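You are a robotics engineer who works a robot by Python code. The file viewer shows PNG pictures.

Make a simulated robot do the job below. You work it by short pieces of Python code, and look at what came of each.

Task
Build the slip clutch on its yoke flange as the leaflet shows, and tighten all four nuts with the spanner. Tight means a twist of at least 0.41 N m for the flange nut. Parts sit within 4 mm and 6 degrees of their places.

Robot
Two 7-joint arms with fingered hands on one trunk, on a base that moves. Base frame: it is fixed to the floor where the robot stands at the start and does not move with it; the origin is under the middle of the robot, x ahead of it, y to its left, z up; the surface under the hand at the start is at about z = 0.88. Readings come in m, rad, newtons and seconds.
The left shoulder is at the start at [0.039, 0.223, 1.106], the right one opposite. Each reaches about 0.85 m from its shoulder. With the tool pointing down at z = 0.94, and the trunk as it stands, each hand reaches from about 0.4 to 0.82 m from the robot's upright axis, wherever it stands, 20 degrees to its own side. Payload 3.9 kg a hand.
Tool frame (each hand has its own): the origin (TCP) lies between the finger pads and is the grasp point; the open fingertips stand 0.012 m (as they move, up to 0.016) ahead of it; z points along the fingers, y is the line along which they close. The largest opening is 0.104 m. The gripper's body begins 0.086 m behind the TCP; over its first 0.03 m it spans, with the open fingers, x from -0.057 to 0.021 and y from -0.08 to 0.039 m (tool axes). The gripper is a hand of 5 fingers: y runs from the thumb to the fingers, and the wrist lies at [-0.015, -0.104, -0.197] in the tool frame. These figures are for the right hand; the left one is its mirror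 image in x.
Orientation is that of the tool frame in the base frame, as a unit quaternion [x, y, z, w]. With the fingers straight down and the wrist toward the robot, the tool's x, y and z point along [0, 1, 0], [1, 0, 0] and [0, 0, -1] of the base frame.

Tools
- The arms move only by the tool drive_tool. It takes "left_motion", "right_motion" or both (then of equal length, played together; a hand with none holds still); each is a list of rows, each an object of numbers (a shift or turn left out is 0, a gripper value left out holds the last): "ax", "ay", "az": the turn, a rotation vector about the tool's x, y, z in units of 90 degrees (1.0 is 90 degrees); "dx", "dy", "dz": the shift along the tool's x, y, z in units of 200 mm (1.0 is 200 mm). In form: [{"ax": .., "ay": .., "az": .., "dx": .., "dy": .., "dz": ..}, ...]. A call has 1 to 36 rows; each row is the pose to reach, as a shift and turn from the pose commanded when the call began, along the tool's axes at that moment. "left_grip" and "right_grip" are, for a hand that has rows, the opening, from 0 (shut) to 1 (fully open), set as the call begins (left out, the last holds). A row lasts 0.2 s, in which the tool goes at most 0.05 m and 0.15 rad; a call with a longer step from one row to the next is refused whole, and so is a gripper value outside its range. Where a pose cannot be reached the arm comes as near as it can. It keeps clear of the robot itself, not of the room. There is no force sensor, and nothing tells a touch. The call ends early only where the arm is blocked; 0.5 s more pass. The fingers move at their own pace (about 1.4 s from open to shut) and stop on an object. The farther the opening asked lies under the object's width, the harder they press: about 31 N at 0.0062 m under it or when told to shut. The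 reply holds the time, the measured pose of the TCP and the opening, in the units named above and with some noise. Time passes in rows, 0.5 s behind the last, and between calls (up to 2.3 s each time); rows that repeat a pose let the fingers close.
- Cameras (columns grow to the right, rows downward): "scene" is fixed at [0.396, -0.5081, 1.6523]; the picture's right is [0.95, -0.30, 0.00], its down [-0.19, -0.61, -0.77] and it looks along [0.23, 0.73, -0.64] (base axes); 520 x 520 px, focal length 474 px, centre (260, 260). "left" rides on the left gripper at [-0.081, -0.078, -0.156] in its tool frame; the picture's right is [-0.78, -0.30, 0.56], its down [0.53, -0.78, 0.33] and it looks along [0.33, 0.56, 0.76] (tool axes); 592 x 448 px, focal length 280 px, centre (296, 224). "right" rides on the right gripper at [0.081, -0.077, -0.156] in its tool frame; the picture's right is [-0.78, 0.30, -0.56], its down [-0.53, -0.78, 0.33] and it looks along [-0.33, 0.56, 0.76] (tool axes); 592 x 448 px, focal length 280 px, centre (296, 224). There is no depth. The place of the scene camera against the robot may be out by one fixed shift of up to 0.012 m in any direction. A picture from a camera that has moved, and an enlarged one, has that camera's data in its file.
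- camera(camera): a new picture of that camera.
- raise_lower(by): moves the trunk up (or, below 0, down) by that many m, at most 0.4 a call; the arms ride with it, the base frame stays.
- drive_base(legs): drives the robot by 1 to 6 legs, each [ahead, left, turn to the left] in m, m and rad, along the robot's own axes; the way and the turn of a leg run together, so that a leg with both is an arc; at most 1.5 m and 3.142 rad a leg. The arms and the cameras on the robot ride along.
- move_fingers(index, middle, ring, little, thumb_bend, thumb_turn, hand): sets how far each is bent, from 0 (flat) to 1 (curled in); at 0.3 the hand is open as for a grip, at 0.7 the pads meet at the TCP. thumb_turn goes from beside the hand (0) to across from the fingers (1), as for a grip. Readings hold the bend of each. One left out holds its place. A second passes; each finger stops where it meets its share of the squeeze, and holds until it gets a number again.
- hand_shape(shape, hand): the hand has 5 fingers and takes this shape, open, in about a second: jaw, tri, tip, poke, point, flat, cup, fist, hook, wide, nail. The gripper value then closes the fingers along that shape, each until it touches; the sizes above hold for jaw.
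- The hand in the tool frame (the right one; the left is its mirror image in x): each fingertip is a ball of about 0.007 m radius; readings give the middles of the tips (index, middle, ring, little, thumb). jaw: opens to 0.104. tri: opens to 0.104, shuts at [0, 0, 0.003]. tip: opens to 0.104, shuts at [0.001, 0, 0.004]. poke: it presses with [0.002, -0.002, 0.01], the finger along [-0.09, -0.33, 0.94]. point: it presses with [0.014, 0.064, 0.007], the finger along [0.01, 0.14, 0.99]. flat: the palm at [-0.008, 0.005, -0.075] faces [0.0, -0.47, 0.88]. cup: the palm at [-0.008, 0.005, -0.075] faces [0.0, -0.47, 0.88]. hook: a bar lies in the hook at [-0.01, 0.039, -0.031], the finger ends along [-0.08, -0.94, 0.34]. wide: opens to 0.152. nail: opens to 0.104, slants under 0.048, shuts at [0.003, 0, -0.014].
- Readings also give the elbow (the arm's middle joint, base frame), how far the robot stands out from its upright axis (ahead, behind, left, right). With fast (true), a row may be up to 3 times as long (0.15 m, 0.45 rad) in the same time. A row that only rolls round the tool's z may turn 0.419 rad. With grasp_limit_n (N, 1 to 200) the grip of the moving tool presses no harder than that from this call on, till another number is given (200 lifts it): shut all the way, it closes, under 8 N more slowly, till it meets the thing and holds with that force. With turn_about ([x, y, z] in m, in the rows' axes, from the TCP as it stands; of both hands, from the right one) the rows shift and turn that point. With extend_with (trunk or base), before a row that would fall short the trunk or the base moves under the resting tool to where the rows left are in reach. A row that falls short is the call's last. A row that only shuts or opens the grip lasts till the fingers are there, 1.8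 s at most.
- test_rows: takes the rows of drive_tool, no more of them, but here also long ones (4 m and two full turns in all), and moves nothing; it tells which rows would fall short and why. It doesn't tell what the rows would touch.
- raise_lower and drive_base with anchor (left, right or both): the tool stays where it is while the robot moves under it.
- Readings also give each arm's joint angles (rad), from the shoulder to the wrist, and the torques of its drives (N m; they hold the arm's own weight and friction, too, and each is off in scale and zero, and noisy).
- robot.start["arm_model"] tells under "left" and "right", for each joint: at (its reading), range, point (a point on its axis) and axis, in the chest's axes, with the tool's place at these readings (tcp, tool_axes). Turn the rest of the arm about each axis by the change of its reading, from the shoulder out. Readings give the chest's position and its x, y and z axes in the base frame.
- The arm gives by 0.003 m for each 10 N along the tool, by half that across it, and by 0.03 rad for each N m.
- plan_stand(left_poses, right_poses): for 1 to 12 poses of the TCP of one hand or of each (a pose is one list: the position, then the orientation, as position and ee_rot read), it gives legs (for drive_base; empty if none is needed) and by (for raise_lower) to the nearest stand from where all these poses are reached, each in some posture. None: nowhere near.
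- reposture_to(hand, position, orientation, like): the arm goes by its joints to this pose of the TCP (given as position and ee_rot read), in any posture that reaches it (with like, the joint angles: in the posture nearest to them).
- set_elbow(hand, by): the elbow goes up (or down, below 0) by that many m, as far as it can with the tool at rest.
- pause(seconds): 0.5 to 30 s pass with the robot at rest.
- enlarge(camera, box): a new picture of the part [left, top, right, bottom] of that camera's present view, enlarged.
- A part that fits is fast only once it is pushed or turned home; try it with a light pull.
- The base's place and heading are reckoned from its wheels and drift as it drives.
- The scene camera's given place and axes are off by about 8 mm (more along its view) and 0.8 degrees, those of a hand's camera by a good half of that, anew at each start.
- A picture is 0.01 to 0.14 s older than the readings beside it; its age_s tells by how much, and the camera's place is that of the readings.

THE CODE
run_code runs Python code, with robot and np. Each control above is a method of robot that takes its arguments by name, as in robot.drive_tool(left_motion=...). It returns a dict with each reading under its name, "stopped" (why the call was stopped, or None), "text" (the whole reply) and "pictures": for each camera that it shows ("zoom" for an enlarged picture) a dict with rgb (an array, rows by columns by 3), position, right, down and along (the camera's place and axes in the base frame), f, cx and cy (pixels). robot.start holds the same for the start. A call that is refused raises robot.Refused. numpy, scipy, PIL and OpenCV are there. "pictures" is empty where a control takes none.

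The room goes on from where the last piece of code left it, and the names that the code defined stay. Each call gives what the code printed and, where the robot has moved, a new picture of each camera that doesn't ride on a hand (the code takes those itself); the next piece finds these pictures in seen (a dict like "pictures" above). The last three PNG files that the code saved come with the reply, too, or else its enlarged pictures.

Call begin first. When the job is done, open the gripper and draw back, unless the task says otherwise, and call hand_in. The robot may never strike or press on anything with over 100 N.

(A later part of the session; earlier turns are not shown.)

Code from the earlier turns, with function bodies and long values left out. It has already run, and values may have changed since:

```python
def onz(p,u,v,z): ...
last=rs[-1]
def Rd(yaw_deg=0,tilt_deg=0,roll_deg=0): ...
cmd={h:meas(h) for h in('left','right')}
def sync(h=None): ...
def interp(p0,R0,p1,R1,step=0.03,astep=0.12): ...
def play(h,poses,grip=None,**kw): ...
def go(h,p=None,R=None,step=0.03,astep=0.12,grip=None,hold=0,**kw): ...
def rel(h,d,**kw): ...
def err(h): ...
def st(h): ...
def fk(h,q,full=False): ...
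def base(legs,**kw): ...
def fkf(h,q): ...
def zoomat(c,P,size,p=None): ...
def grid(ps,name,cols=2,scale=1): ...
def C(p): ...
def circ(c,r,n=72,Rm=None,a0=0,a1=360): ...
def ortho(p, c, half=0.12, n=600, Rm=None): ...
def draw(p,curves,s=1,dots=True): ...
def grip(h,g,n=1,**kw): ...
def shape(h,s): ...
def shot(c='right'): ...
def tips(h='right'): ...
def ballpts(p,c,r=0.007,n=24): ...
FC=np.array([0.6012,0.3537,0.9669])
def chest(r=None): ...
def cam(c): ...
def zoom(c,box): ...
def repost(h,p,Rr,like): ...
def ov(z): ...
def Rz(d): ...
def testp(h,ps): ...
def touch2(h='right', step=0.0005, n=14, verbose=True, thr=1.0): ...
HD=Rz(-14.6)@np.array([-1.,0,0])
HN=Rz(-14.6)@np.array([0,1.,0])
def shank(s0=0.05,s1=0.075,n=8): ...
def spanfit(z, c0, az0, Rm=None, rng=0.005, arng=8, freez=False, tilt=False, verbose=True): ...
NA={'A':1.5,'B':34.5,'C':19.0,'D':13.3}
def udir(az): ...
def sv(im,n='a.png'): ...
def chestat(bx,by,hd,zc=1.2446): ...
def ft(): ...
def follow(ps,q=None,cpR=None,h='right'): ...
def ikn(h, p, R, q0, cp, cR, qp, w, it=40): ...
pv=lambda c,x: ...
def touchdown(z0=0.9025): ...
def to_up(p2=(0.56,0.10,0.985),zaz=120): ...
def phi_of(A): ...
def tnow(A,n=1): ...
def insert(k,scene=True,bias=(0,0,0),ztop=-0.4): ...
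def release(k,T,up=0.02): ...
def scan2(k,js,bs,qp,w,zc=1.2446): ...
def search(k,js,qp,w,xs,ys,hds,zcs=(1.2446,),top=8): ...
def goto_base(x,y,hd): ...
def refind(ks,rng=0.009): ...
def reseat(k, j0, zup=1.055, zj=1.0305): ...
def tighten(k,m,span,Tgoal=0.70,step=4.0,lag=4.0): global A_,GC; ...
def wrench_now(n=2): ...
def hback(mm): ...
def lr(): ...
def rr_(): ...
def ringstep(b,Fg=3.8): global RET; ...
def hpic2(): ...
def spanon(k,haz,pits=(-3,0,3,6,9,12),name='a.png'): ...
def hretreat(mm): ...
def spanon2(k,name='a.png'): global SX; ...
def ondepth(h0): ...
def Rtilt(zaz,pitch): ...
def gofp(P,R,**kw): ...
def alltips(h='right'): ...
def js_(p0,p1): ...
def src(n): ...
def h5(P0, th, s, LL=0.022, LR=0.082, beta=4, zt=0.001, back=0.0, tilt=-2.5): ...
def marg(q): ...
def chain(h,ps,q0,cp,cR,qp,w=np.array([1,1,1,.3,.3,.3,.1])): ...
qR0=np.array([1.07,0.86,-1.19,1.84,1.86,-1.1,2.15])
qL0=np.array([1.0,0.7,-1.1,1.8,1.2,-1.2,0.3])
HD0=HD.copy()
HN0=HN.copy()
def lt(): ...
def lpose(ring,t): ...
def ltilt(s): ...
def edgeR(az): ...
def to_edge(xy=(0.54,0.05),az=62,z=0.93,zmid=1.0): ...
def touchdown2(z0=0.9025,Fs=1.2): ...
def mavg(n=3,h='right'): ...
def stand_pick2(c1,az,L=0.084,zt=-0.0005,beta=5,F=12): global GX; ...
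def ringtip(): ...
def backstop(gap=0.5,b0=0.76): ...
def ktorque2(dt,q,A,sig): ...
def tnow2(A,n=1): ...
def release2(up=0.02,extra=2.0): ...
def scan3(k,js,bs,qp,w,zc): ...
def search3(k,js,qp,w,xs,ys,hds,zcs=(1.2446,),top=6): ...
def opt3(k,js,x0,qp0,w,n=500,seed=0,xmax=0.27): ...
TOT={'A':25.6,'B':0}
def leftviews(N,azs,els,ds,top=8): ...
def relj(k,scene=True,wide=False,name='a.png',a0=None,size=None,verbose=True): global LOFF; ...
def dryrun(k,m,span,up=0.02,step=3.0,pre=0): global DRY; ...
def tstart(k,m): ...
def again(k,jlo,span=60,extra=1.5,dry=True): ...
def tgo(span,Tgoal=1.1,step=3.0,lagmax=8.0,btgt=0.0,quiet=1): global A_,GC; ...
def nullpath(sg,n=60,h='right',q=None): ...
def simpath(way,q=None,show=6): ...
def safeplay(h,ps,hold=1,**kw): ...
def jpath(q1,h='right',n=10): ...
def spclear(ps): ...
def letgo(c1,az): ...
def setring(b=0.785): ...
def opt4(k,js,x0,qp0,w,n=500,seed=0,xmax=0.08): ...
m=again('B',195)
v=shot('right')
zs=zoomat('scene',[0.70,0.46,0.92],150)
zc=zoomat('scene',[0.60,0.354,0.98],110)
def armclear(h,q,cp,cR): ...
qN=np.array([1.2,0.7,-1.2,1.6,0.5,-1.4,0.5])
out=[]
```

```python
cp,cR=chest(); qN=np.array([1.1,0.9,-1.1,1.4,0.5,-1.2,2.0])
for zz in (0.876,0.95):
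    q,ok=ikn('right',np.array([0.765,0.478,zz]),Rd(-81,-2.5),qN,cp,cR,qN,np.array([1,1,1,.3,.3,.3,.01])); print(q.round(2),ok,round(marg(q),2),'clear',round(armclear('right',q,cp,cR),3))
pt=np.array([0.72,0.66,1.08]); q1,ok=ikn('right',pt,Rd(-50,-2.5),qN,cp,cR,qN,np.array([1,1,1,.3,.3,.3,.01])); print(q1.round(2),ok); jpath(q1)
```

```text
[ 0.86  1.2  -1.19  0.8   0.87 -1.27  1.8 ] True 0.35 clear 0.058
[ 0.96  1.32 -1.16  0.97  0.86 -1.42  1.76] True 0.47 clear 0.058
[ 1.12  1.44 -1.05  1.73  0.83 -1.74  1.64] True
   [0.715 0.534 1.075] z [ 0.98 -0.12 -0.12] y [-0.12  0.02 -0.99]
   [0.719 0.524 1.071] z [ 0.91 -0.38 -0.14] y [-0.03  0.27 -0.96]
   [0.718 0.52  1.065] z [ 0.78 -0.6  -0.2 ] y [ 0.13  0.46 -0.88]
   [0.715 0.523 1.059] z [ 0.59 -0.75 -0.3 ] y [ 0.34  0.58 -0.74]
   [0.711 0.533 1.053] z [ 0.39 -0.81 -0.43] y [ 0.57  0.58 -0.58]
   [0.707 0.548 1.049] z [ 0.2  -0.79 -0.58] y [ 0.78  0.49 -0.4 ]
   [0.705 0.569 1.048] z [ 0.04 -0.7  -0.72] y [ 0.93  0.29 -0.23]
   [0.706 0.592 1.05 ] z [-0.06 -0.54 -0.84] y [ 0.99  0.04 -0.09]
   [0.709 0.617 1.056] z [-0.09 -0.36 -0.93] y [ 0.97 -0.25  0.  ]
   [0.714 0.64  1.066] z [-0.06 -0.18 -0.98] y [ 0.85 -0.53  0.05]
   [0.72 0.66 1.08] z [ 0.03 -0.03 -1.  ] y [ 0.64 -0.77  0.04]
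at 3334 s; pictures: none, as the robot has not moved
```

```python
def jway(q1,n=8,h='right'):
    cp,cR=chest(); q0=np.array(last[h+'_joint angles']); P=[fkf(h,q0+(q1-q0)*s)[:2] for s in np.linspace(0,1,n+1)]; return [(cp+cR@p,cR@R) for p,R in P[1:]]
def wayps(way,h='right',step=0.025,astep=0.1):
    ps=[]; p,R=cmd[h]
    for p1,R1 in way: ps+=interp(p,R,np.array(p1),R1,step,astep); p,R=np.array(p1),R1
    return ps
safeplay('right',interp(*cmd['right'],cmd['right'][0]+[0,0.06,0.02],cmd['right'][1],0.02))
q1,ok=ikn('right',np.array([0.72,0.68,1.09]),Rd(-50,-2.5),qN,cp,cR,qN,np.array([1,1,1,.3,.3,.3,.01]))
way=jway(q1)[:-1]+[(np.array([0.72,0.68,1.09]),Rd(-50,-2.5))]; safeplay('right',wayps(way)); st('right')
shape('right','nail'); grip('right',0.28,2)
safeplay('right',wayps([((0.745,0.53,0.99),Rd(-81,-2.5))],step=0.015),2); st('right')
v=shot('right'); sv(draw(v,[np.array([[0.685,0.465,0.887],[0.8715,0.495,0.89]])],s=1.5),'a.png')
```

```text
NOT RUN: right hand would fall short: row 26, 27, 28, 29, 30 (row 26: joint 2, 7 at its end (1 is at the shoulder); short by 0.004 m and 1.641 rad; another posture of the arm reaches the last pose; with extend_with the robot looks for a place from which the rows are in
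right p [0.7161 0.5908 1.0962] err mm [ 2.2 -2.2  1.8] deg [ 0.11  0.26 -0.24] w 0.0302 q [ 0.62  1.98 -1.05  2.03  0.77 -0.72 -1.69] t 3335.1
right p [0.7441 0.5294 0.9922] err mm [-0.9 -0.6  2.2] deg [ 0.1  -0.14 -0.05] w 0.0285 q [-0.91  2.32 -0.31  1.24 -1.22  0.87 -1.13] t 3347.0
at 3347 s; pictures: scene, a.png
```

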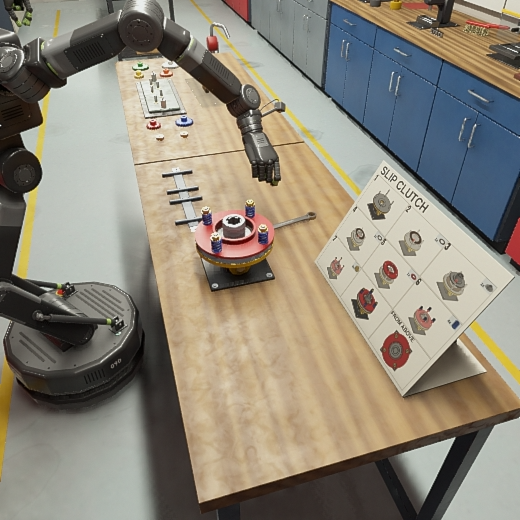

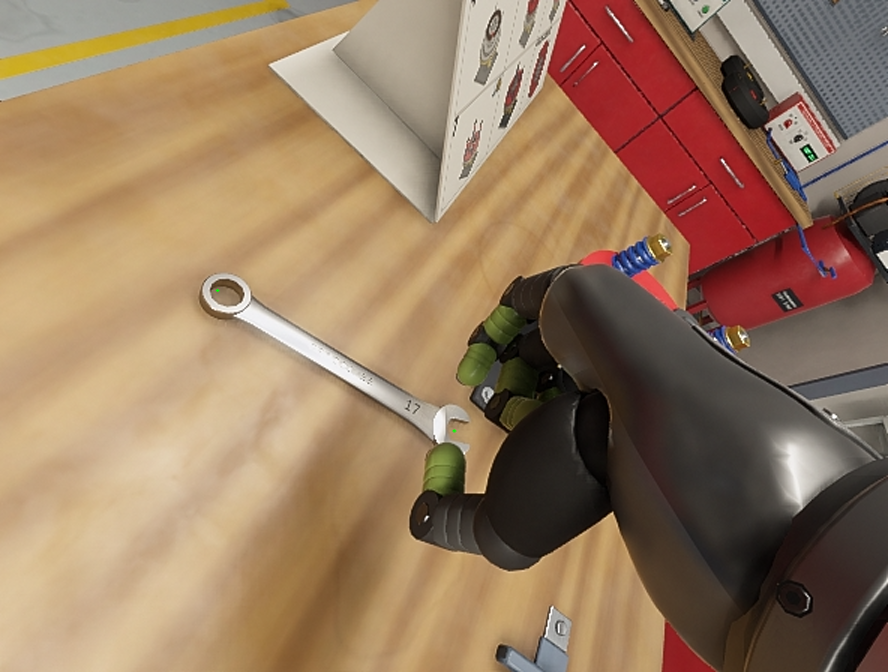

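```python
class Halt(Exception): pass
def safeplay(h,ps,hold=1,**kw):
    t=testp(h,ps)
    if 'every row' not in t: raise Halt('NOT RUN: '+t)
    r=play(h,ps+[ps[-1]]*hold,**kw); e=err(h)
    if r.get('stopped') or np.linalg.norm(e[0])>9 or np.linalg.norm(e[1])>2: sync(h); raise Halt('fell short '+str(e))
    return r
z=zoomat('right',[0.685,0.465,0.887],110); c,a,_=spanfit(z,[0.685,0.465,0.8865],203.6,rng=0.006); sv(ov(z),'b.png')
safeplay('right',wayps([((0.72,0.62,1.04),Rd(-81,-2.5)),((0.68,0.70,1.10),Rd(-70,-2.5))],step=0.02)); st('right')
cp,cR=chest(); pt,Rt=np.array([0.70,0.72,1.14]),Rd(-50,-2.5); q1,ok=ikn('right',pt,Rt,qN,cp,cR,qN,np.array([1,1,1,.3,.3,.3,.01])); print(q1.round(2),ok); jpath(q1)
```

```text
span [0.6838 0.4629 0.8865] az 203.2 score 0.6 axis [0. 0. 1.]
right p [0.6821 0.7008 1.1022] err mm [2.1 0.8 2.2] deg [-0.06 -0.03  0.06] w 0.0285 q [-0.5   2.35  0.02  1.75 -1.53  1.33 -0.88] t 3350.4
[ 1.23  1.3  -0.94  1.79  0.81 -2.01  1.64] False
   [0.684 0.698 1.101] z [ 0.02 -0.04 -1.  ] y [ 0.34 -0.94  0.04]
   [0.703 0.751 1.102] z [ 0.25  0.47 -0.85] y [ 0.09 -0.88 -0.46]
   [0.737 0.795 1.148] z [ 0.55  0.71 -0.43] y [-0.09 -0.47 -0.88]
   [0.777 0.802 1.218] z [0.81 0.58 0.01] y [-0.11  0.17 -0.98]
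   [0.812 0.767 1.28 ] z [0.95 0.19 0.24] y [ 0.03  0.73 -0.68]
   [0.833 0.709 1.307] z [ 0.96 -0.24  0.16] y [ 0.27  0.96 -0.13]
   [0.84  0.655 1.292] z [ 0.85 -0.5  -0.15] y [0.52 0.76 0.39]
   [0.831 0.631 1.245] z [ 0.68 -0.51 -0.52] y [0.71 0.3  0.63]
   [0.806 0.643 1.192] z [ 0.47 -0.36 -0.81] y [ 0.81 -0.19  0.56]
   [0.762 0.681 1.152] z [ 0.25 -0.15 -0.95] y [ 0.78 -0.55  0.3 ]
   [0.704 0.724 1.14 ] z [ 0.04 -0.02 -1.  ] y [ 0.65 -0.76  0.04]
at 3350 s; pictures: scene, b.png
```

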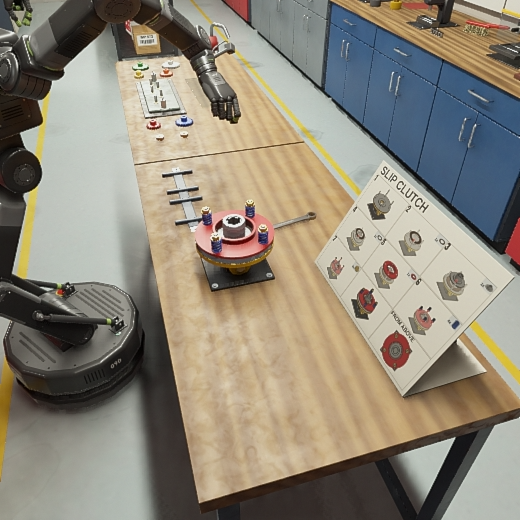

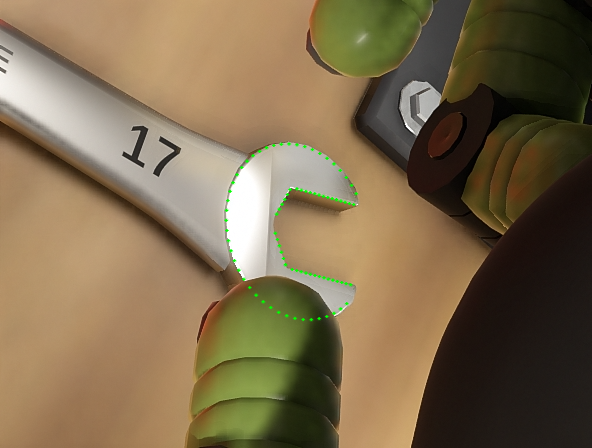

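```python
cS,aS=c.copy(),a; ok_=False
for pt,yw in (((0.72,0.74,1.08),-35),((0.74,0.76,1.10),-10),((0.70,0.80,1.06),0)):
    Rt=Rd(yw,-2.5); q1,ok=ikn('right',np.array(pt),Rt,qN,cp,cR,qN,np.array([1,1,1,.3,.3,.3,.01])); print(q1.round(2),ok)
    if not ok: continue
    try: repost('right',np.array(pt),Rt,q1); ok_=True; break
    except robot.Refused as e: print('refused',e)
```

```text
[ 1.13  1.33 -1.03  1.8   0.8  -1.72  1.54] True
right p [0.7202 0.7391 1.0793] err mm [0. 0. 0.] deg [0. 0. 0.] w 0.0285 q [ 1.06  1.33 -0.96  1.8   0.78 -1.71  1.52] t 3355.0
at 3355 s; pictures: scene
```

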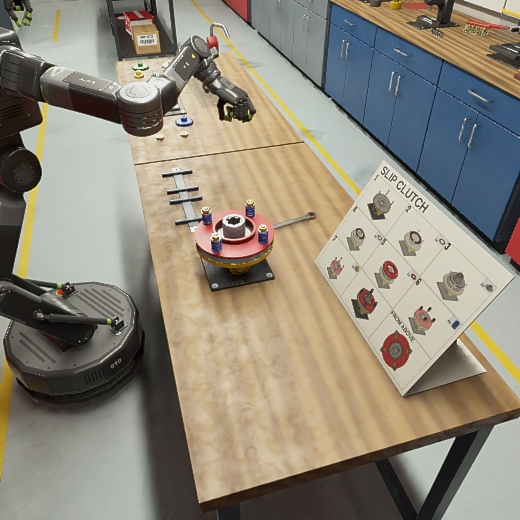

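```python
thS=aS-14.6; G=cS-0.080*udir(thS); Rn=Rd(thS+90-360,-2.5); print(G,thS)
ps=wayps([(np.r_[G[0],G[1]+0.08,1.0],Rn),(np.r_[G[:2],0.95],Rn),(np.r_[G[:2],0.905],Rn)],step=0.015); Q=follow(ps); cp,cR=chest(); print('arm clear',round(min(armclear('right',q,cp,cR) for q,_ in Q),3),Q[-1][0].round(2))
safeplay('right',ps,2); st('right'); print(last['right_fingertips'],last['right_width'])
z=zoomat('right',G+[0.03,0,0],260); T=tips('right'); sh=shank(0.05,0.16,12)[0]@Rz(aS).T+cS; rg=circ(cS+0.186*(Rz(aS)@HD)+[0,0,0.004],0.0135,30)
grid([draw(z,[sh,rg,ballpts(z,T[0]),ballpts(z,T[4])]),zoomat('scene',G+[-0.03,0,0.05],110)],'a.png',2)
```

```text
[0.7629 0.4749 0.8865] 188.63492522056995
arm clear 0.054 [ 0.8   1.24 -1.04  0.88  0.81 -1.34  1.78]
right p [0.7621 0.4769 0.9065] err mm [-0.8  2.   1.5] deg [0.19 0.09 0.2 ] w 0.0285 q [ 0.81  1.26 -1.05  0.9   0.83 -1.35  1.78] t 3360.9
[[0.0019, 0.0207, -0.0143], [-0.0094, -0.0039, -0.0466], [-0.0248, -0.0064, -0.0562], [-0.0369, -0.0085, -0.0618], [0.0013, -0.0222, -0.0162]] 0.0285
at 3361 s; pictures: scene, a.png
```

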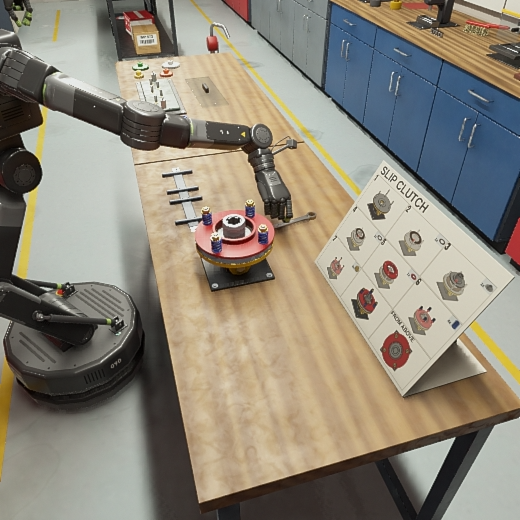

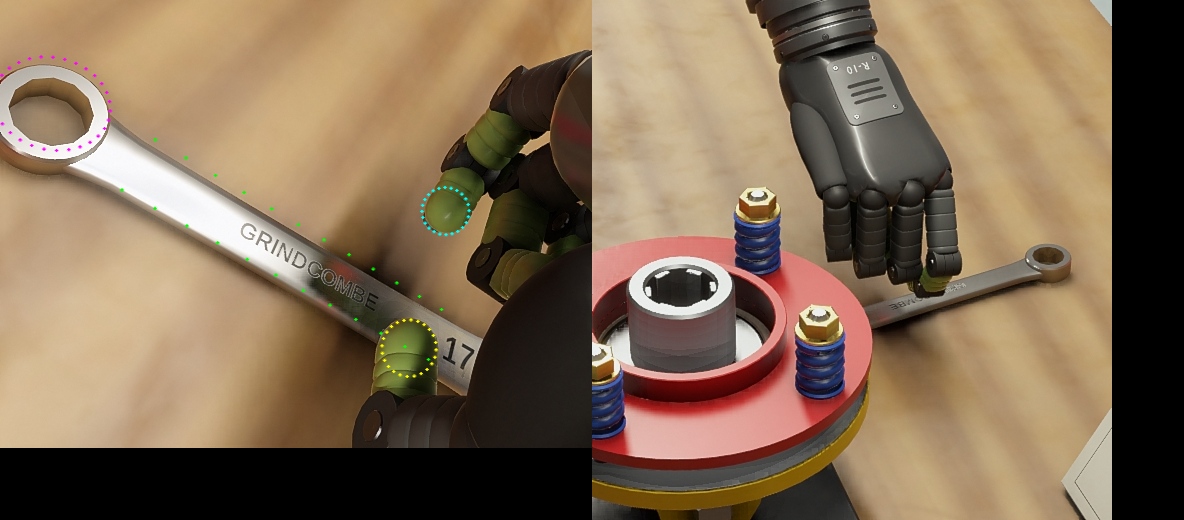

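```python
G=G+[0,0.0015,0]; T=np.array(last['right_fingertips']); mid=(T[0]+T[4])/2; e=(mavg(2)-cmd['right'][0])*0.7; tp=G-Rn@mid-e
go('right',np.r_[tp[:2],0.89],Rn,step=0.01,hold=1); go('right',np.r_[tp[:2],0.879],Rn,step=0.005,hold=2); st('right')
ok=touch2(n=20,step=0.0006,thr=1.8,verbose=False); st('right'); print(ok,np.array(last['right_fingertips'])[[0,4]].tolist())
if not ok: raise Halt('no touch')
rel('right',[0,0,-0.0006],hold=1); ims=[zoomat('right',G,150)['rgb']]
grip('right',0.0,1,grasp_limit_n=5); grip('right',0.0,2); ft(); ims.append(zoomat('right',G,150)['rgb'])
rel('right',[0,0,0.02],step=0.003,hold=3); ft(); ims.append(zoomat('right',G+[0.03,0,0.02],260)['rgb']); ims.append(zoomat('scene',G+[0.02,0,0.02],90)['rgb']); grid(ims,'a.png',2)
```

```text
right p [0.7609 0.4748 0.8798] err mm [-1.1  1.5  0.8] deg [0.19 0.09 0.2 ] w 0.0285 q [ 0.78  1.21 -1.05  0.83  0.83 -1.29  1.78] t 3363.3
right p [0.7613 0.475  0.8725] err mm [-0.7  1.7  0.7] deg [0.31 0.1  0.2 ] w 0.0297 q [ 0.77  1.2  -1.05  0.8   0.82 -1.28  1.78] t 3369.8
True [[0.0019, 0.0207, -0.0143], [0.0016, -0.023, -0.0159]]
tips [  4.3  10.1 -14.5] [ -9.2  -3.3 -56.2] [  3.3 -16.6 -16. ] w 0.0131 [0.74, 0.99, 1.0, 1.0, 0.5, 1.0]
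tips [  4.1  11.  -12.6] [ -8.6  -3.8 -55.9] [  2.8 -16.9 -15. ] w 0.0121 [0.74, 0.99, 1.0, 1.0, 0.5, 1.0]
at 3375 s; pictures: scene, a.png
```

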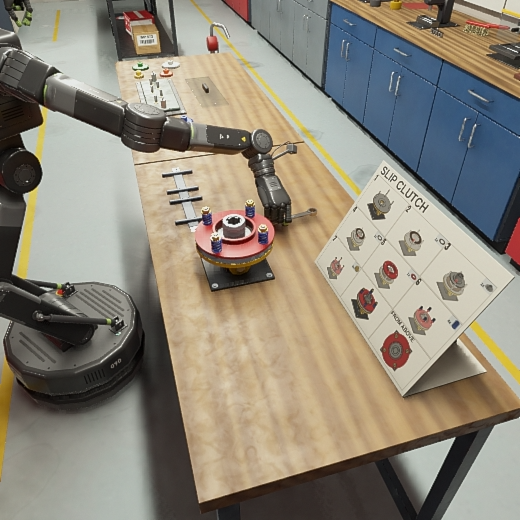

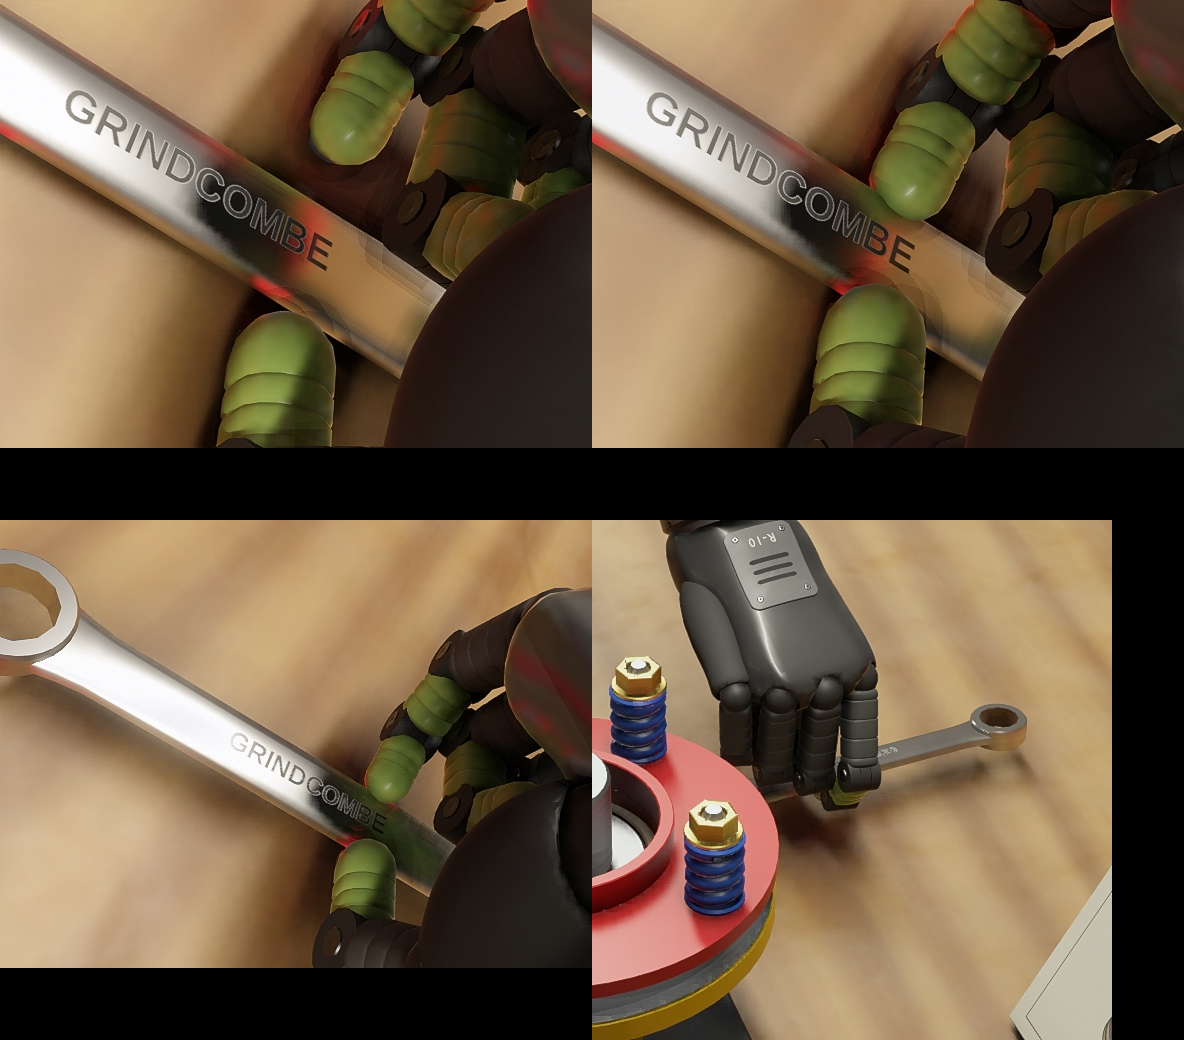

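```python
p0,R0=cmd['right']; NAILZ=p0[2]-0.02; print('nail z',NAILZ)
ps=wayps([(np.array([0.75,0.66,p0[2]]),R0),(np.array([0.73,0.67,p0[2]]),Rz(85)@R0)],step=0.012,astep=0.06); Q=follow(ps); print(Q[-1][0].round(2),'clear',round(min(armclear('right',q,cp,cR) for q,_ in Q),3))
safeplay('right',ps,1); ft(); st('right'); ims=[zoomat('right',cmd['right'][0]+0.03*cmd['right'][1][:,0],260)['rgb'],zoomat('scene',cmd['right'][0],120)['rgb']]; grid(ims,'a.png',2)
```

```text
nail z 0.8711999999999994
[ 0.68  1.51 -1.21  1.59  0.77 -0.57  1.15] clear 0.058
tips [  4.1  11.  -12.6] [ -8.6  -3.8 -55.9] [  1.1 -17.7 -15.1] w 0.0129 [0.74, 0.99, 1.0, 1.0, 0.5, 1.0]
right p [0.7307 0.6698 0.892 ] err mm [ 0.7 -0.2  0.8] deg [-0.    0.15  0.01] w 0.0129 q [ 0.61  1.51 -1.15  1.58  0.78 -0.56  1.13] t 3383.6
at 3384 s; pictures: scene, a.png
```

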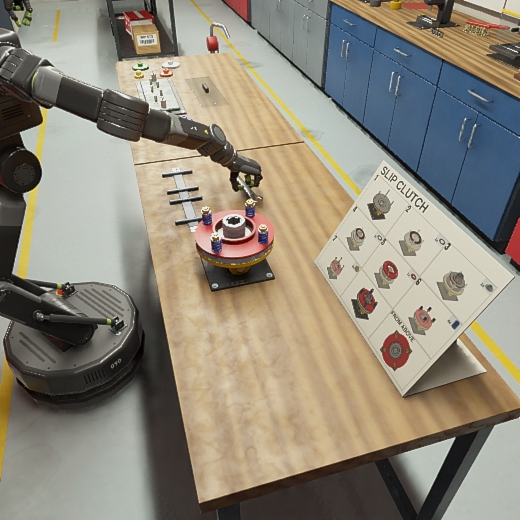

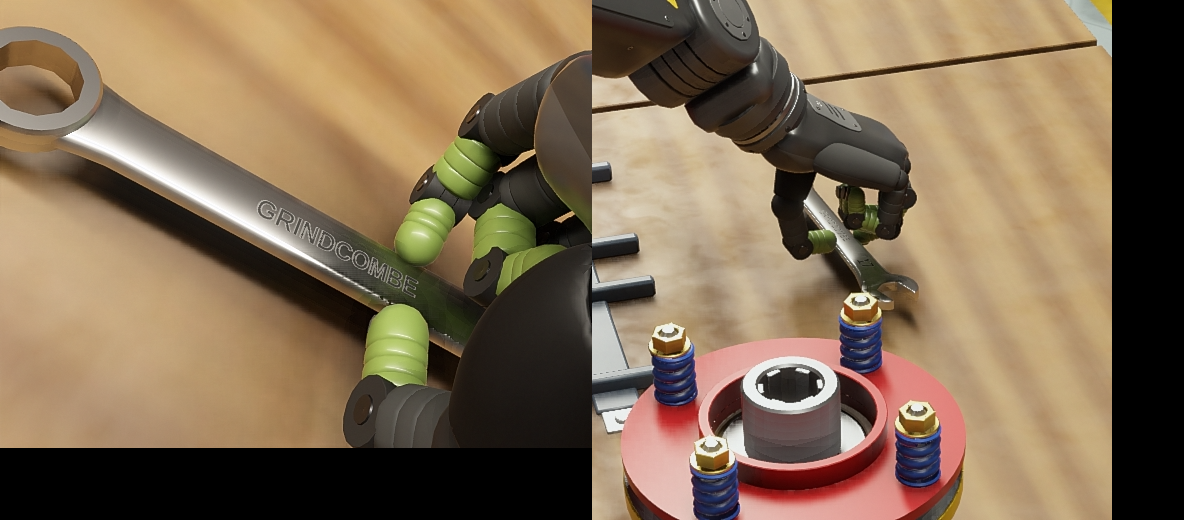

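```python
def fixv(): return zoom('right',[60,90,380,332])['rgb']
ref=fixv(); lg=goto_base(0.13,0.82,0); print(lg)
b=np.array(last['robot x, y, heading']); 
r=base([[0,0,lg[1][2]]],anchor='right'); st('right'); ft()
lg=goto_base(0.13,0.82,0); r=base([lg[0]],anchor='right'); st('right'); ft(); print(last['right_elbow'])
grid([ref,fixv()],'a.png',2)
```

```text
[[-0.0026659288931360882, -0.13386524128068777, 0.0], [0, 0, -0.593]]
base [0.0597 0.9298 0.008 ]
right p [0.7343 0.6788 0.8924] err mm [0. 0. 0.] deg [0. 0. 0.] w 0.013 q [ 1.11  0.55 -1.24  0.96  0.93 -0.76  0.44] t 3388.8
tips [  4.1  11.  -12.6] [ -8.6  -3.8 -55.9] [  1.1 -17.7 -15.1] w 0.013 [0.74, 0.99, 1.0, 1.0, 0.5, 1.0]
base [0.1284 0.8266 0.007 ]
right p [0.7344 0.6815 0.8921] err mm [0. 0. 0.] deg [0. 0. 0.] w 0.0111 q [ 1.03  0.55 -1.27  1.38  0.6  -1.    0.9 ] t 3392.3
tips [  4.6  10.2 -13.9] [ -8.6  -3.8 -55.9] [  1.4 -18.  -14.3] w 0.0111 [0.75, 0.99, 1.0, 1.0, 0.5, 1.0]
[0.3925, 0.4521, 1.1214]
at 3392 s; pictures: scene, a.png
```

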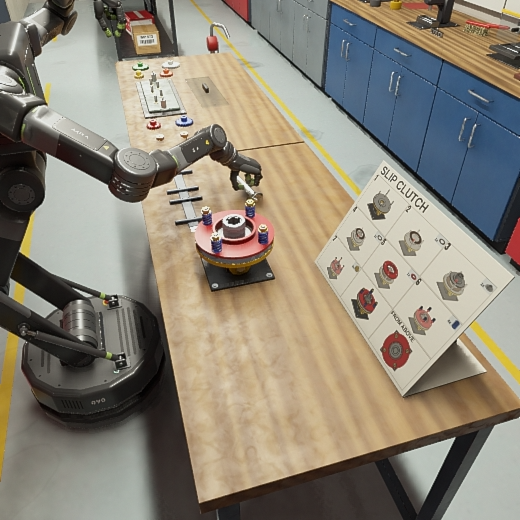

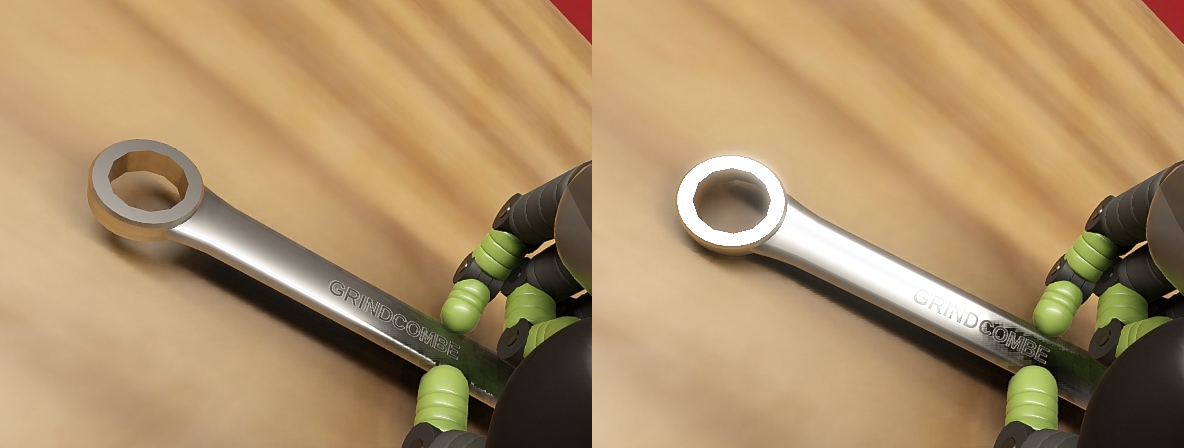

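```python
p0,R0=cmd['right']; go('right',np.r_[p0[:2],0.880],step=0.004,hold=1); ft()
ok=touch2(n=16,step=0.0007,thr=1.3,verbose=False); st('right'); ft(); im=[fixv()]
grip('right',0.28,2); rel('right',[0,0,0.06],step=0.008,hold=2); im.append(shot('right')['rgb']); im.append(zoomat('scene',[0.73,0.68,0.89],120)['rgb']); grid(im,'a.png',3)
```

```text
tips [  3.5  10.8 -14.1] [ -8.6  -3.8 -55.9] [  3.  -17.2 -13.2] w 0.0105 [0.74, 0.99, 1.0, 1.0, 0.5, 1.0]
right p [0.7325 0.6805 0.8759] err mm [-1.9 -1.   0.1] deg [-0.   -0.    0.16] w 0.0112 q [ 1.    0.55 -1.27  1.36  0.58 -0.96  0.9 ] t 3397.3
tips [  4.2  10.7 -11.6] [ -8.6  -3.8 -55.9] [  1.9 -17.1 -14.8] w 0.0112 [0.74, 0.99, 1.0, 1.0, 0.5, 1.0]
at 3401 s; pictures: scene, a.png
```

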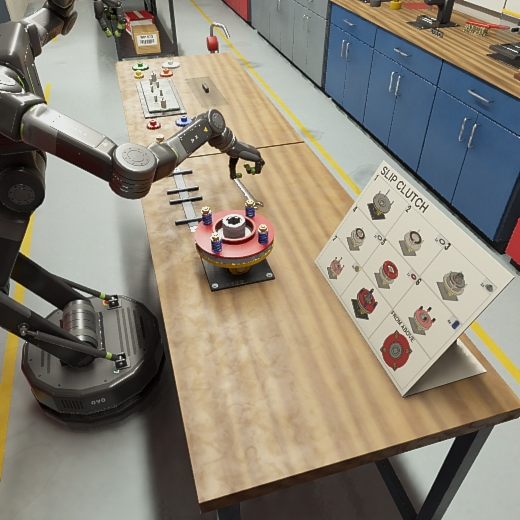

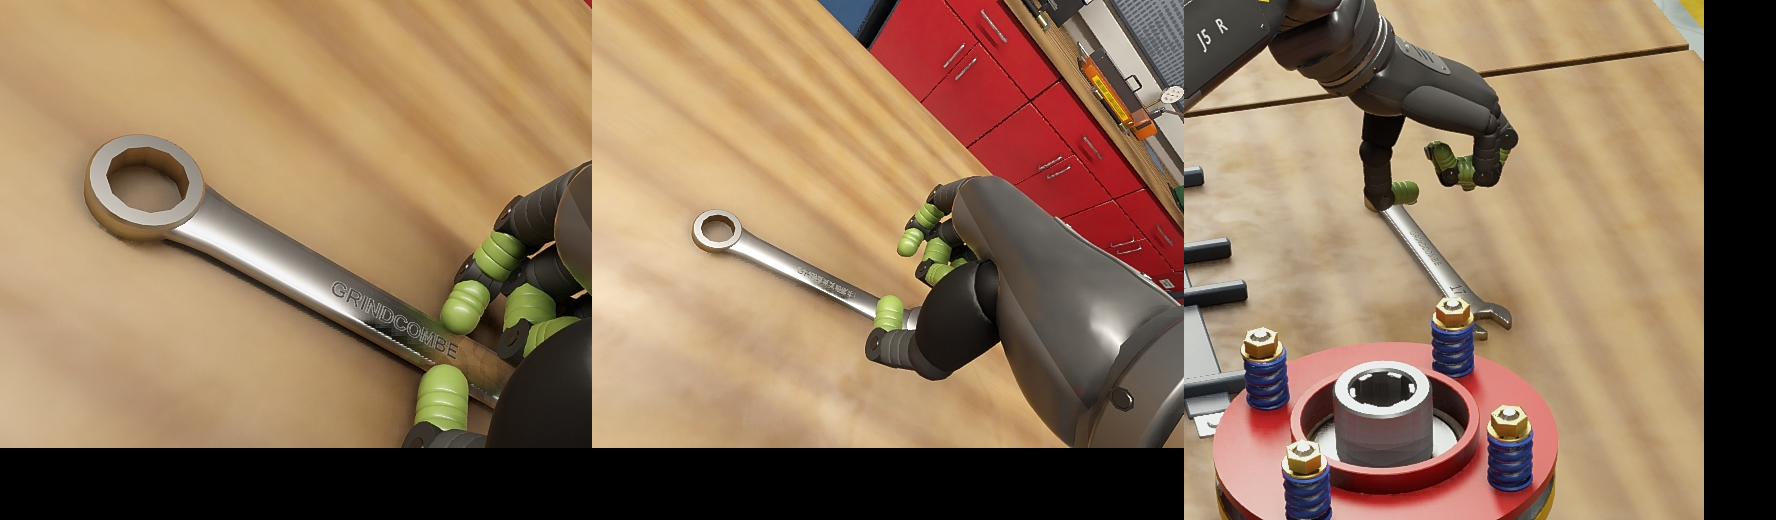

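```python
def evalH(x,qr,verbose=False):
    bx,by,hd,px,py,th,zc=x
    if bx>0.2 or (by>0.72 and np.hypot(bx-0.42,by-1.0)<0.34) or px<0.62 or zc>1.275 or py+0.21*np.sin(np.radians(th))>1.1 or not 5<th<80 or abs(py-1.0)<0.05: return -9
    cp,cR=chestat(bx,by,hd,zc); P=(px,py)
    Lp=[h5(P,th,s,LL=0.031)[0] for s in (0,50)]; Rp=[h5(P,th,50,back=0.06)[1],h5(P,th,50)[1]]
    mR,QR=chain('right',Rp,qr,cp,cR,qr)
    if mR<0: return -2
    cl=min(armclear('right',q,cp,cR) for q in QR); mL,QL=chain('left',Lp,qL0,cp,cR,qL0)
    if verbose: print('x',np.round(x,3),'mL',round(mL,2),'mR',round(mR,2),'clear',round(cl,3),QR.round(2).tolist(),QL.round(2).tolist())
    return min(mL/0.3,mR/0.3,cl/0.05)
best=[]
for seed,x0 in enumerate(([0.14,0.78,20,0.63,0.80,50,1.25],[0.2,0.68,10,0.63,0.86,35,1.25],[0.1,0.85,10,0.63,0.88,35,1.25])):
    rg=np.random.default_rng(seed); x=np.array(x0,float); qr=qR0.copy(); b=evalH(x,qr)
    for i in range(900):
        s=rg.choice([1,0.4,0.15]); x2=x+s*rg.normal(size=7)*[0.04,0.04,8,0.02,0.03,8,0.03]*(rg.random(7)<0.6); q2=qr+s*rg.normal(size=7)*0.25*(rg.random()<0.5); m2=evalH(x2,q2)
        if m2>b: b,x,qr=m2,x2,q2
    evalH(x,qr,True); best.append((b,x,qr))
```

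```text
x [ 0.148  0.794 25.88   0.62   0.814 53.715  1.274] mL 0.3 mR 0.3 clear 0.053 [[0.95, 0.69, -1.16, 0.73, 2.52, -1.38, 0.31], [0.89, 0.77, -1.2, 1.07, 2.53, -1.15, 0.4]] [[1.05, -0.07, -1.18, 0.73, 1.22, -0.8, -0.49], [0.99, -0.04, -1.34, 1.51, 0.02, -1.26, 0.08]]
x [ 0.184  0.755 12.631  0.627  0.938 40.44   1.253] mL 0.4 mR 0.36 clear 0.064 [[1.07, 0.29, -1.35, 0.82, 2.5, -0.91, 0.54], [1.05, 0.25, -1.37, 0.96, 2.42, -0.76, 0.65]] [[1.05, 0.44, -1.09, 0.87, 1.61, -0.98, -0.94], [0.94, 0.7, -1.14, 1.92, 0.33, -0.97, -0.13]]
x [ 0.163  0.775  1.641  0.623  0.95  28.626  1.196] mL 0.46 mR 0.47 clear 0.078 [[0.97, 0.14, -0.95, 0.97, 1.89, -0.92, 0.94], [0.96, 0.07, -1.0, 1.03, 1.81, -0.82, 1.06]] [[1.11, 0.61, -1.04, 0.96, 1.68, -1.12, -0.99], [0.99, 0.94, -1.03, 2.01, 0.62, -0.91, -0.29]]
at 3401 s; pictures: none, as the robot has not moved
```

```python
s=cam('scene'); s['cam']='scene'; print([np.round(onz(C(s),u,v,0.882),3) for u,v in ((137,164.5),(220,153.5),(302,142.5))])
print('rack',[np.round(onz(C(s),u,v,0.90),3) for u,v in ((192,171),(164,175),(198,187),(200,199))])
qNp=np.array([1.1,0.4,-1.2,1.1,1.7,-1.3,-1.2]); wN=np.array([1,1,1,.3,.3,.3,0.05])
def evalH2(x,qr,verbose=False):
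    bx,by,hd,px,py,th,zc,thp=x
    if bx>0.2 or (by>0.72 and np.hypot(bx-0.42,by-1.0)<0.34) or px<0.62 or zc>1.275 or py+0.16*np.sin(np.radians(thp))>0.955 or not 5<th<80 or py>0.95: return -9
    cp,cR=chestat(bx,by,hd,zc); P=(px,py)
    Lp=[h5(P,thp,0,LL=0.031)[0]]+[h5(P,th,s,LL=0.031)[0] for s in (0,50)]; Rp=[h5(P,th,50,back=0.06)[1],h5(P,th,50)[1]]
    mR,QR=chain('right',Rp,qr,cp,cR,qr)
    if mR<0: return -3
    cl=min(armclear('right',q,cp,cR) for q in QR); mL,QL=chain('left',Lp,qL0,cp,cR,qL0)
    mN,QN=chain('right',[(np.r_[P,0.876]+0.106*udir(thp),Rd(thp+90,-2.5))],qNp,cp,cR,qNp,wN)
    if verbose: print('x',np.round(x,3),'mL',round(mL,2),'mR',round(mR,2),'mN',round(mN,2),'clear',round(cl,3),QR.round(2).tolist(),QL.round(2).tolist(),QN.round(2).tolist())
    v=np.array([mL/0.3,mR/0.3,cl/0.05,mN/0.2]); return v.min()+0.02*np.minimum(v,1.2).sum()
for seed,x0 in enumerate(([0.148,0.794,26,0.62,0.814,54,1.27,25],[0.18,0.75,20,0.62,0.86,45,1.25,10],[0.16,0.78,15,0.62,0.88,40,1.22,-10])):
    rg=np.random.default_rng(seed); x=np.array(x0,float); qr=qR0.copy(); b=evalH2(x,qr)
    for i in range(1100):
        s_=rg.choice([1,0.4,0.15]); x2=x+s_*rg.normal(size=8)*[0.04,0.04,8,0.02,0.03,8,0.03,10]*(rg.random(8)<0.6); q2=qr+s_*rg.normal(size=7)*0.25*(rg.random()<0.5); m2=evalH2(x2,q2)
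        if m2>b: b,x,qr=m2,x2,q2
    evalH2(x,qr,True)
```

```text
[array([0.421, 0.97 , 0.882]), array([0.709, 0.964, 0.882]), array([1.017, 0.959, 0.882])]
rack [array([0.586, 0.837, 0.9  ]), array([0.495, 0.838, 0.9  ]), array([0.584, 0.731, 0.9  ]), array([0.576, 0.662, 0.9  ])]
x [ 0.178  0.757 -4.088  0.621  0.88  33.181  1.212 -3.962] mL 0.26 mR 0.28 mN 0.17 clear 0.043 [[1.19, 0.14, -1.5, 0.81, 2.59, -0.93, 0.58], [1.17, 0.11, -1.49, 0.96, 2.48, -0.78, 0.7]] [[1.17, 0.36, -1.06, 0.67, 1.75, -1.36, -1.43], [0.98, 0.82, -1.06, 1.32, 1.57, -0.94, -0.65], [0.94, 0.96, -1.08, 2.17, 0.37, -1.12, 0.0]] [[1.21, -0.2, -1.23, 0.54, 1.63, -1.06, -1.05]]
at 3401 s; pictures: none, as the robot has not moved
```

```python
def evalH3(x,qr,verbose=False):
    bx,by,hd,px,py,th,zc,thp=x
    if bx>0.135+max(0,0.8-by)*0.6 or bx>0.2 or by>0.85 or px<0.61 or zc>1.275 or zc<1.12 or py+0.16*np.sin(np.radians(thp))>0.925 or not 5<th<80 or py>0.915: return -9
    cp,cR=chestat(bx,by,hd,zc); P=(px,py)
    Lp=[h5(P,thp,0,LL=0.031)[0]]+[h5(P,th,s,LL=0.031)[0] for s in (0,50)]; Rp=[h5(P,th,50,back=0.05)[1],h5(P,th,50)[1]]
    mR,QR=chain('right',Rp,qr,cp,cR,qr)
    if mR<0: return -3
    cl=min(armclear('right',q,cp,cR) for q in QR); mL,QL=chain('left',Lp,qL0,cp,cR,qL0)
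    if verbose: print('x',np.round(x,3),'mL',round(mL,2),'mR',round(mR,2),'clear',round(cl,3),QR.round(2).tolist(),QL.round(2).tolist())
    v=np.array([mL/0.3,mR/0.3,cl/0.05]); return v.min()+0.02*np.minimum(v,1.2).sum()
for seed,x0 in enumerate(([0.15,0.76,0,0.62,0.90,30,1.21,0],[0.135,0.8,5,0.615,0.88,30,1.2,10])):
    rg=np.random.default_rng(seed); x=np.array(x0,float); qr=qR0.copy(); b=evalH3(x,qr)
    for i in range(1200):
        s_=rg.choice([1,0.4,0.15]); x2=x+s_*rg.normal(size=8)*[0.04,0.04,8,0.02,0.03,8,0.03,10]*(rg.random(8)<0.6); q2=qr+s_*rg.normal(size=7)*0.25*(rg.random()<0.5); m2=evalH3(x2,q2)
        if m2>b: b,x,qr=m2,x2,q2
    evalH3(x,qr,True)
for bs in ((0.128,0.827,0),(0.128,0.827,20),(0.128,0.827,35)):
    cp,cR=chestat(*bs,1.24)
    for yw in (90,100):
        mN,QN=chain('right',[(np.array([0.72,0.905,0.876]),Rd(yw,-2.5))],qNp,cp,cR,qNp,wN); m0,Q0=chain('right',[(np.array([0.733,0.68,0.876]),Rd(4,-2.5))],qN,cp,cR,qN,wN); print(bs,yw,round(mN,2),QN.round(2),round(m0,2))
```

```text
x [ 0.147  0.768 -4.632  0.611  0.894 30.199  1.162 10.043] mL 0.4 mR 0.41 clear 0.067 [[1.1, 0.1, -1.07, 0.89, 2.07, -1.01, 0.88], [1.08, 0.06, -1.1, 0.98, 2.0, -0.91, 0.98]] [[1.19, 0.52, -1.03, 0.86, 1.72, -1.29, -1.15], [1.08, 0.77, -1.02, 1.23, 1.61, -1.08, -0.71], [1.04, 0.95, -1.0, 2.12, 0.57, -1.12, -0.15]]
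(0.128, 0.827, 0) 90 -1 [[ 1.28 -0.28 -1.19  0.03  1.82 -1.15 -1.5 ]] 0.76
(0.128, 0.827, 0) 100 -1 [[ 1.28 -0.28 -1.19  0.03  1.82 -1.26 -1.63]] 0.76
(0.128, 0.827, 20) 90 0.5 [[ 1.09  0.48 -1.18  1.01  1.68 -1.   -0.95]] 0.79
(0.128, 0.827, 20) 100 0.39 [[ 1.12  0.42 -1.18  0.86  1.77 -1.13 -1.2 ]] 0.79
(0.128, 0.827, 35) 90 0.73 [[ 0.97  0.92 -1.18  1.35  1.72 -0.85 -0.79]] 0.59
(0.128, 0.827, 35) 100 0.66 [[ 1.    0.87 -1.17  1.24  1.83 -0.98 -1.04]] 0.59
at 3401 s; pictures: none, as the robot has not moved
```

```python
rel('right',[0,0,0.03],step=0.01); base([[0,0,float(np.radians(25)-last['robot x, y, heading'][2])]]); st('right')
safeplay('right',wayps([((0.71,0.66,0.975),Rd(4,-2.5))],step=0.02),2); st('right')
v=shot('right'); sv(ortho(v,[0.73,0.69,0.8865],0.14,560),'b.png')
z=zoomat('right',[0.738,0.60,0.887],120); c,a,_=spanfit(z,[0.738,0.601,0.8865],288.4,rng=0.012); sv(ov(z),'a.png')
```

```text
base [0.1292 0.8274 0.45  ]
right p [0.7397 0.9527 0.9645] err mm [0. 0. 0.] deg [0. 0. 0.] w 0.0294 q [ 1.13  0.6  -1.23  1.5   0.7  -1.14  0.87] t 3404.1
right p [0.7112 0.661  0.9744] err mm [ 1.2  1.  -0.6] deg [ 0.24 -0.09  0.06] w 0.0294 q [ 0.88  1.36 -1.11  2.01  0.71 -1.11  1.22] t 3408.2
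span [0.7386 0.599  0.8865] az 288.9 score 0.3 axis [0. 0. 1.]
at 3408 s; pictures: scene, b.png, a.png
```

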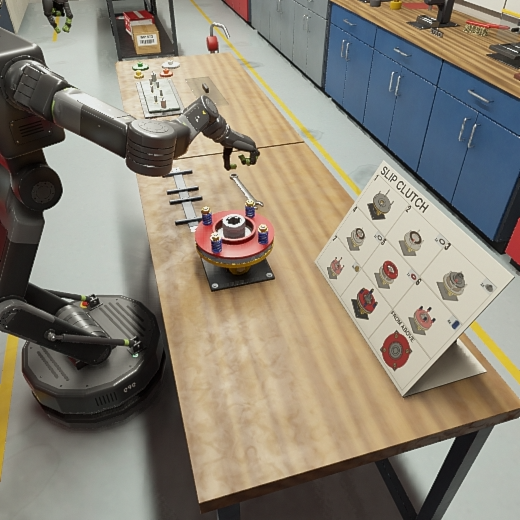

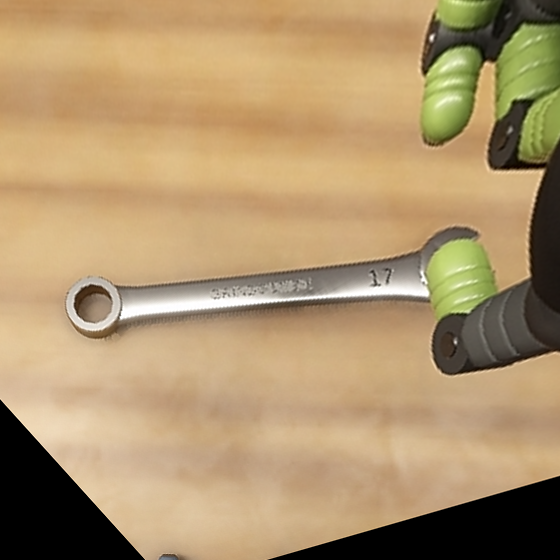

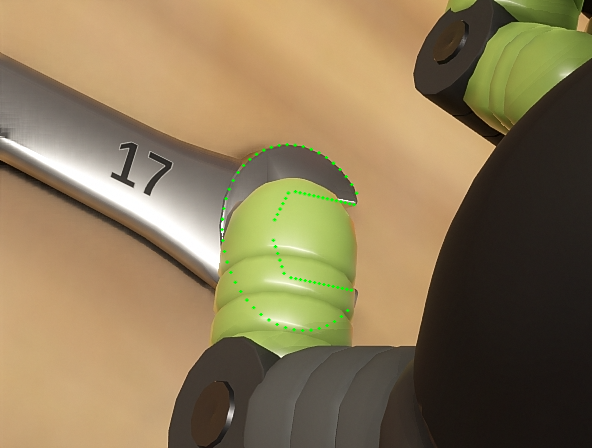

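```python
def nailpick(G,Rn,h='right'):
    T=np.array(last[h+'_fingertips']); mid=(T[0]+T[4])/2; tp=G-Rn@mid
    safeplay(h,wayps([(np.r_[tp[:2],0.93],Rn),(np.r_[tp[:2],0.895],Rn)],h,step=0.015),2); tp=tp-(mavg(2,h)-cmd[h][0])*0.7
    go(h,np.r_[tp[:2],0.879],Rn,step=0.005,hold=2); ims=[zoomat(h,G,150)['rgb']]
    ok=touch2(h,n=20,step=0.0006,thr=1.8,verbose=False); st(h)
    if not ok: raise Halt('no touch')
    rel(h,[0,0,-0.0006],hold=1); z0=cmd[h][0][2]
    grip(h,0.0,1,grasp_limit_n=5); grip(h,0.0,2); ims.append(zoomat(h,G,150)['rgb'])
    rel(h,[0,0,0.011],step=0.002,hold=2); ims.append(zoomat(h,G,150)['rgb']); print((np.array(last[h+'_fingertips'])[[0,4]]*1000).round(1).tolist(),last[h+'_width']); grid(ims,'a.png',3)
    if not 0.009<last[h+'_width']<0.018: raise Halt('odd width')
    return z0
G=np.array([0.7285,0.679,0.8865]); thS=276.; Rn=Rd(6,-2.5)
z0=nailpick(G,Rn); p0,R0=cmd['right']; ref=fixv()
P0=np.array([0.613,0.894]); Gt=np.r_[P0,0]+0.106*udir(10); Rt=Rz(94)@R0; pt=np.r_[Gt[:2],p0[2]]-Rz(94)@np.r_[(G-p0)[:2],0]
ps=wayps([(pt,Rt)],step=0.012,astep=0.06); print(testp('right',ps),follow(ps)[-1][0].round(2))
```

```text
right p [0.7287 0.6769 0.8727] err mm [-0.3 -0.2  0.3] deg [0.18 0.24 0.  ] w 0.0292 q [ 0.75  1.19 -1.2   1.78  0.51 -0.92  1.28] t 3418.0
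[[2.5, 12.9, -13.6], [2.5, -14.9, -14.2]] 0.0119
every row is in reach [ 1.1   0.59 -1.28  1.01  1.86 -1.01 -1.15]
at 3422 s; pictures: scene, a.png
```

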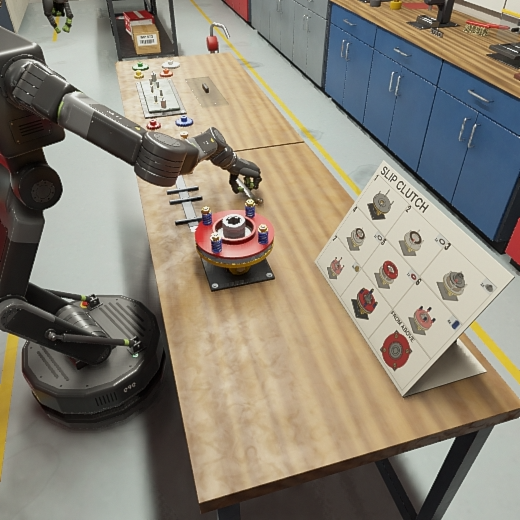

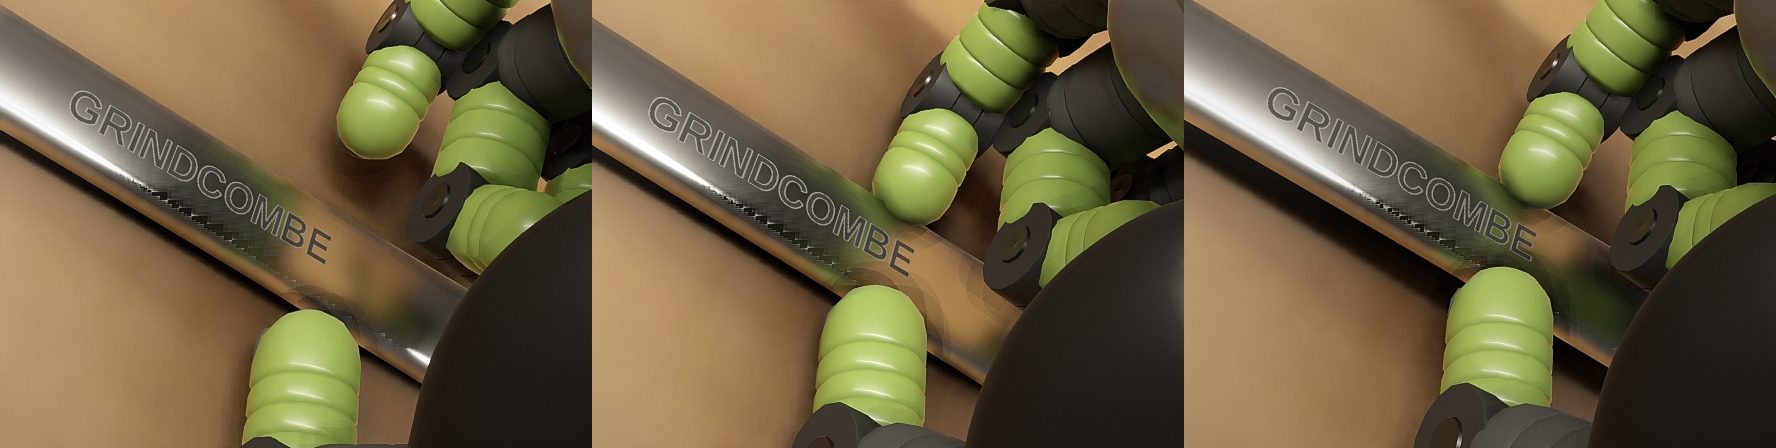

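```python
safeplay('right',ps,1); ft(); im=[ref,fixv()]
go('right',np.r_[cmd['right'][0][:2],z0+0.006],step=0.003,hold=1); ok=touch2(n=14,step=0.0007,thr=1.3,verbose=False); st('right')
grip('right',0.28,2); rel('right',[0,0,0.07],step=0.008,hold=2); v=shot('right'); im.append(ortho(v,[0.70,0.91,0.8865],0.14,448)); grid(im,'a.png',3)
```

```text
tips [  3.2  12.5 -13.5] [ -7.9  -3.  -56. ] [  2.5 -14.9 -14.2] w 0.0123 [0.74, 0.99, 1.0, 1.0, 0.5, 1.0]
right p [0.7198 0.9133 0.8766] err mm [0.6 0.3 1.6] deg [-0.23  0.34 -0.24] w 0.0117 q [ 1.08  0.58 -1.27  0.98  1.86 -1.01 -1.16] t 3432.1
at 3436 s; pictures: scene, a.png
```

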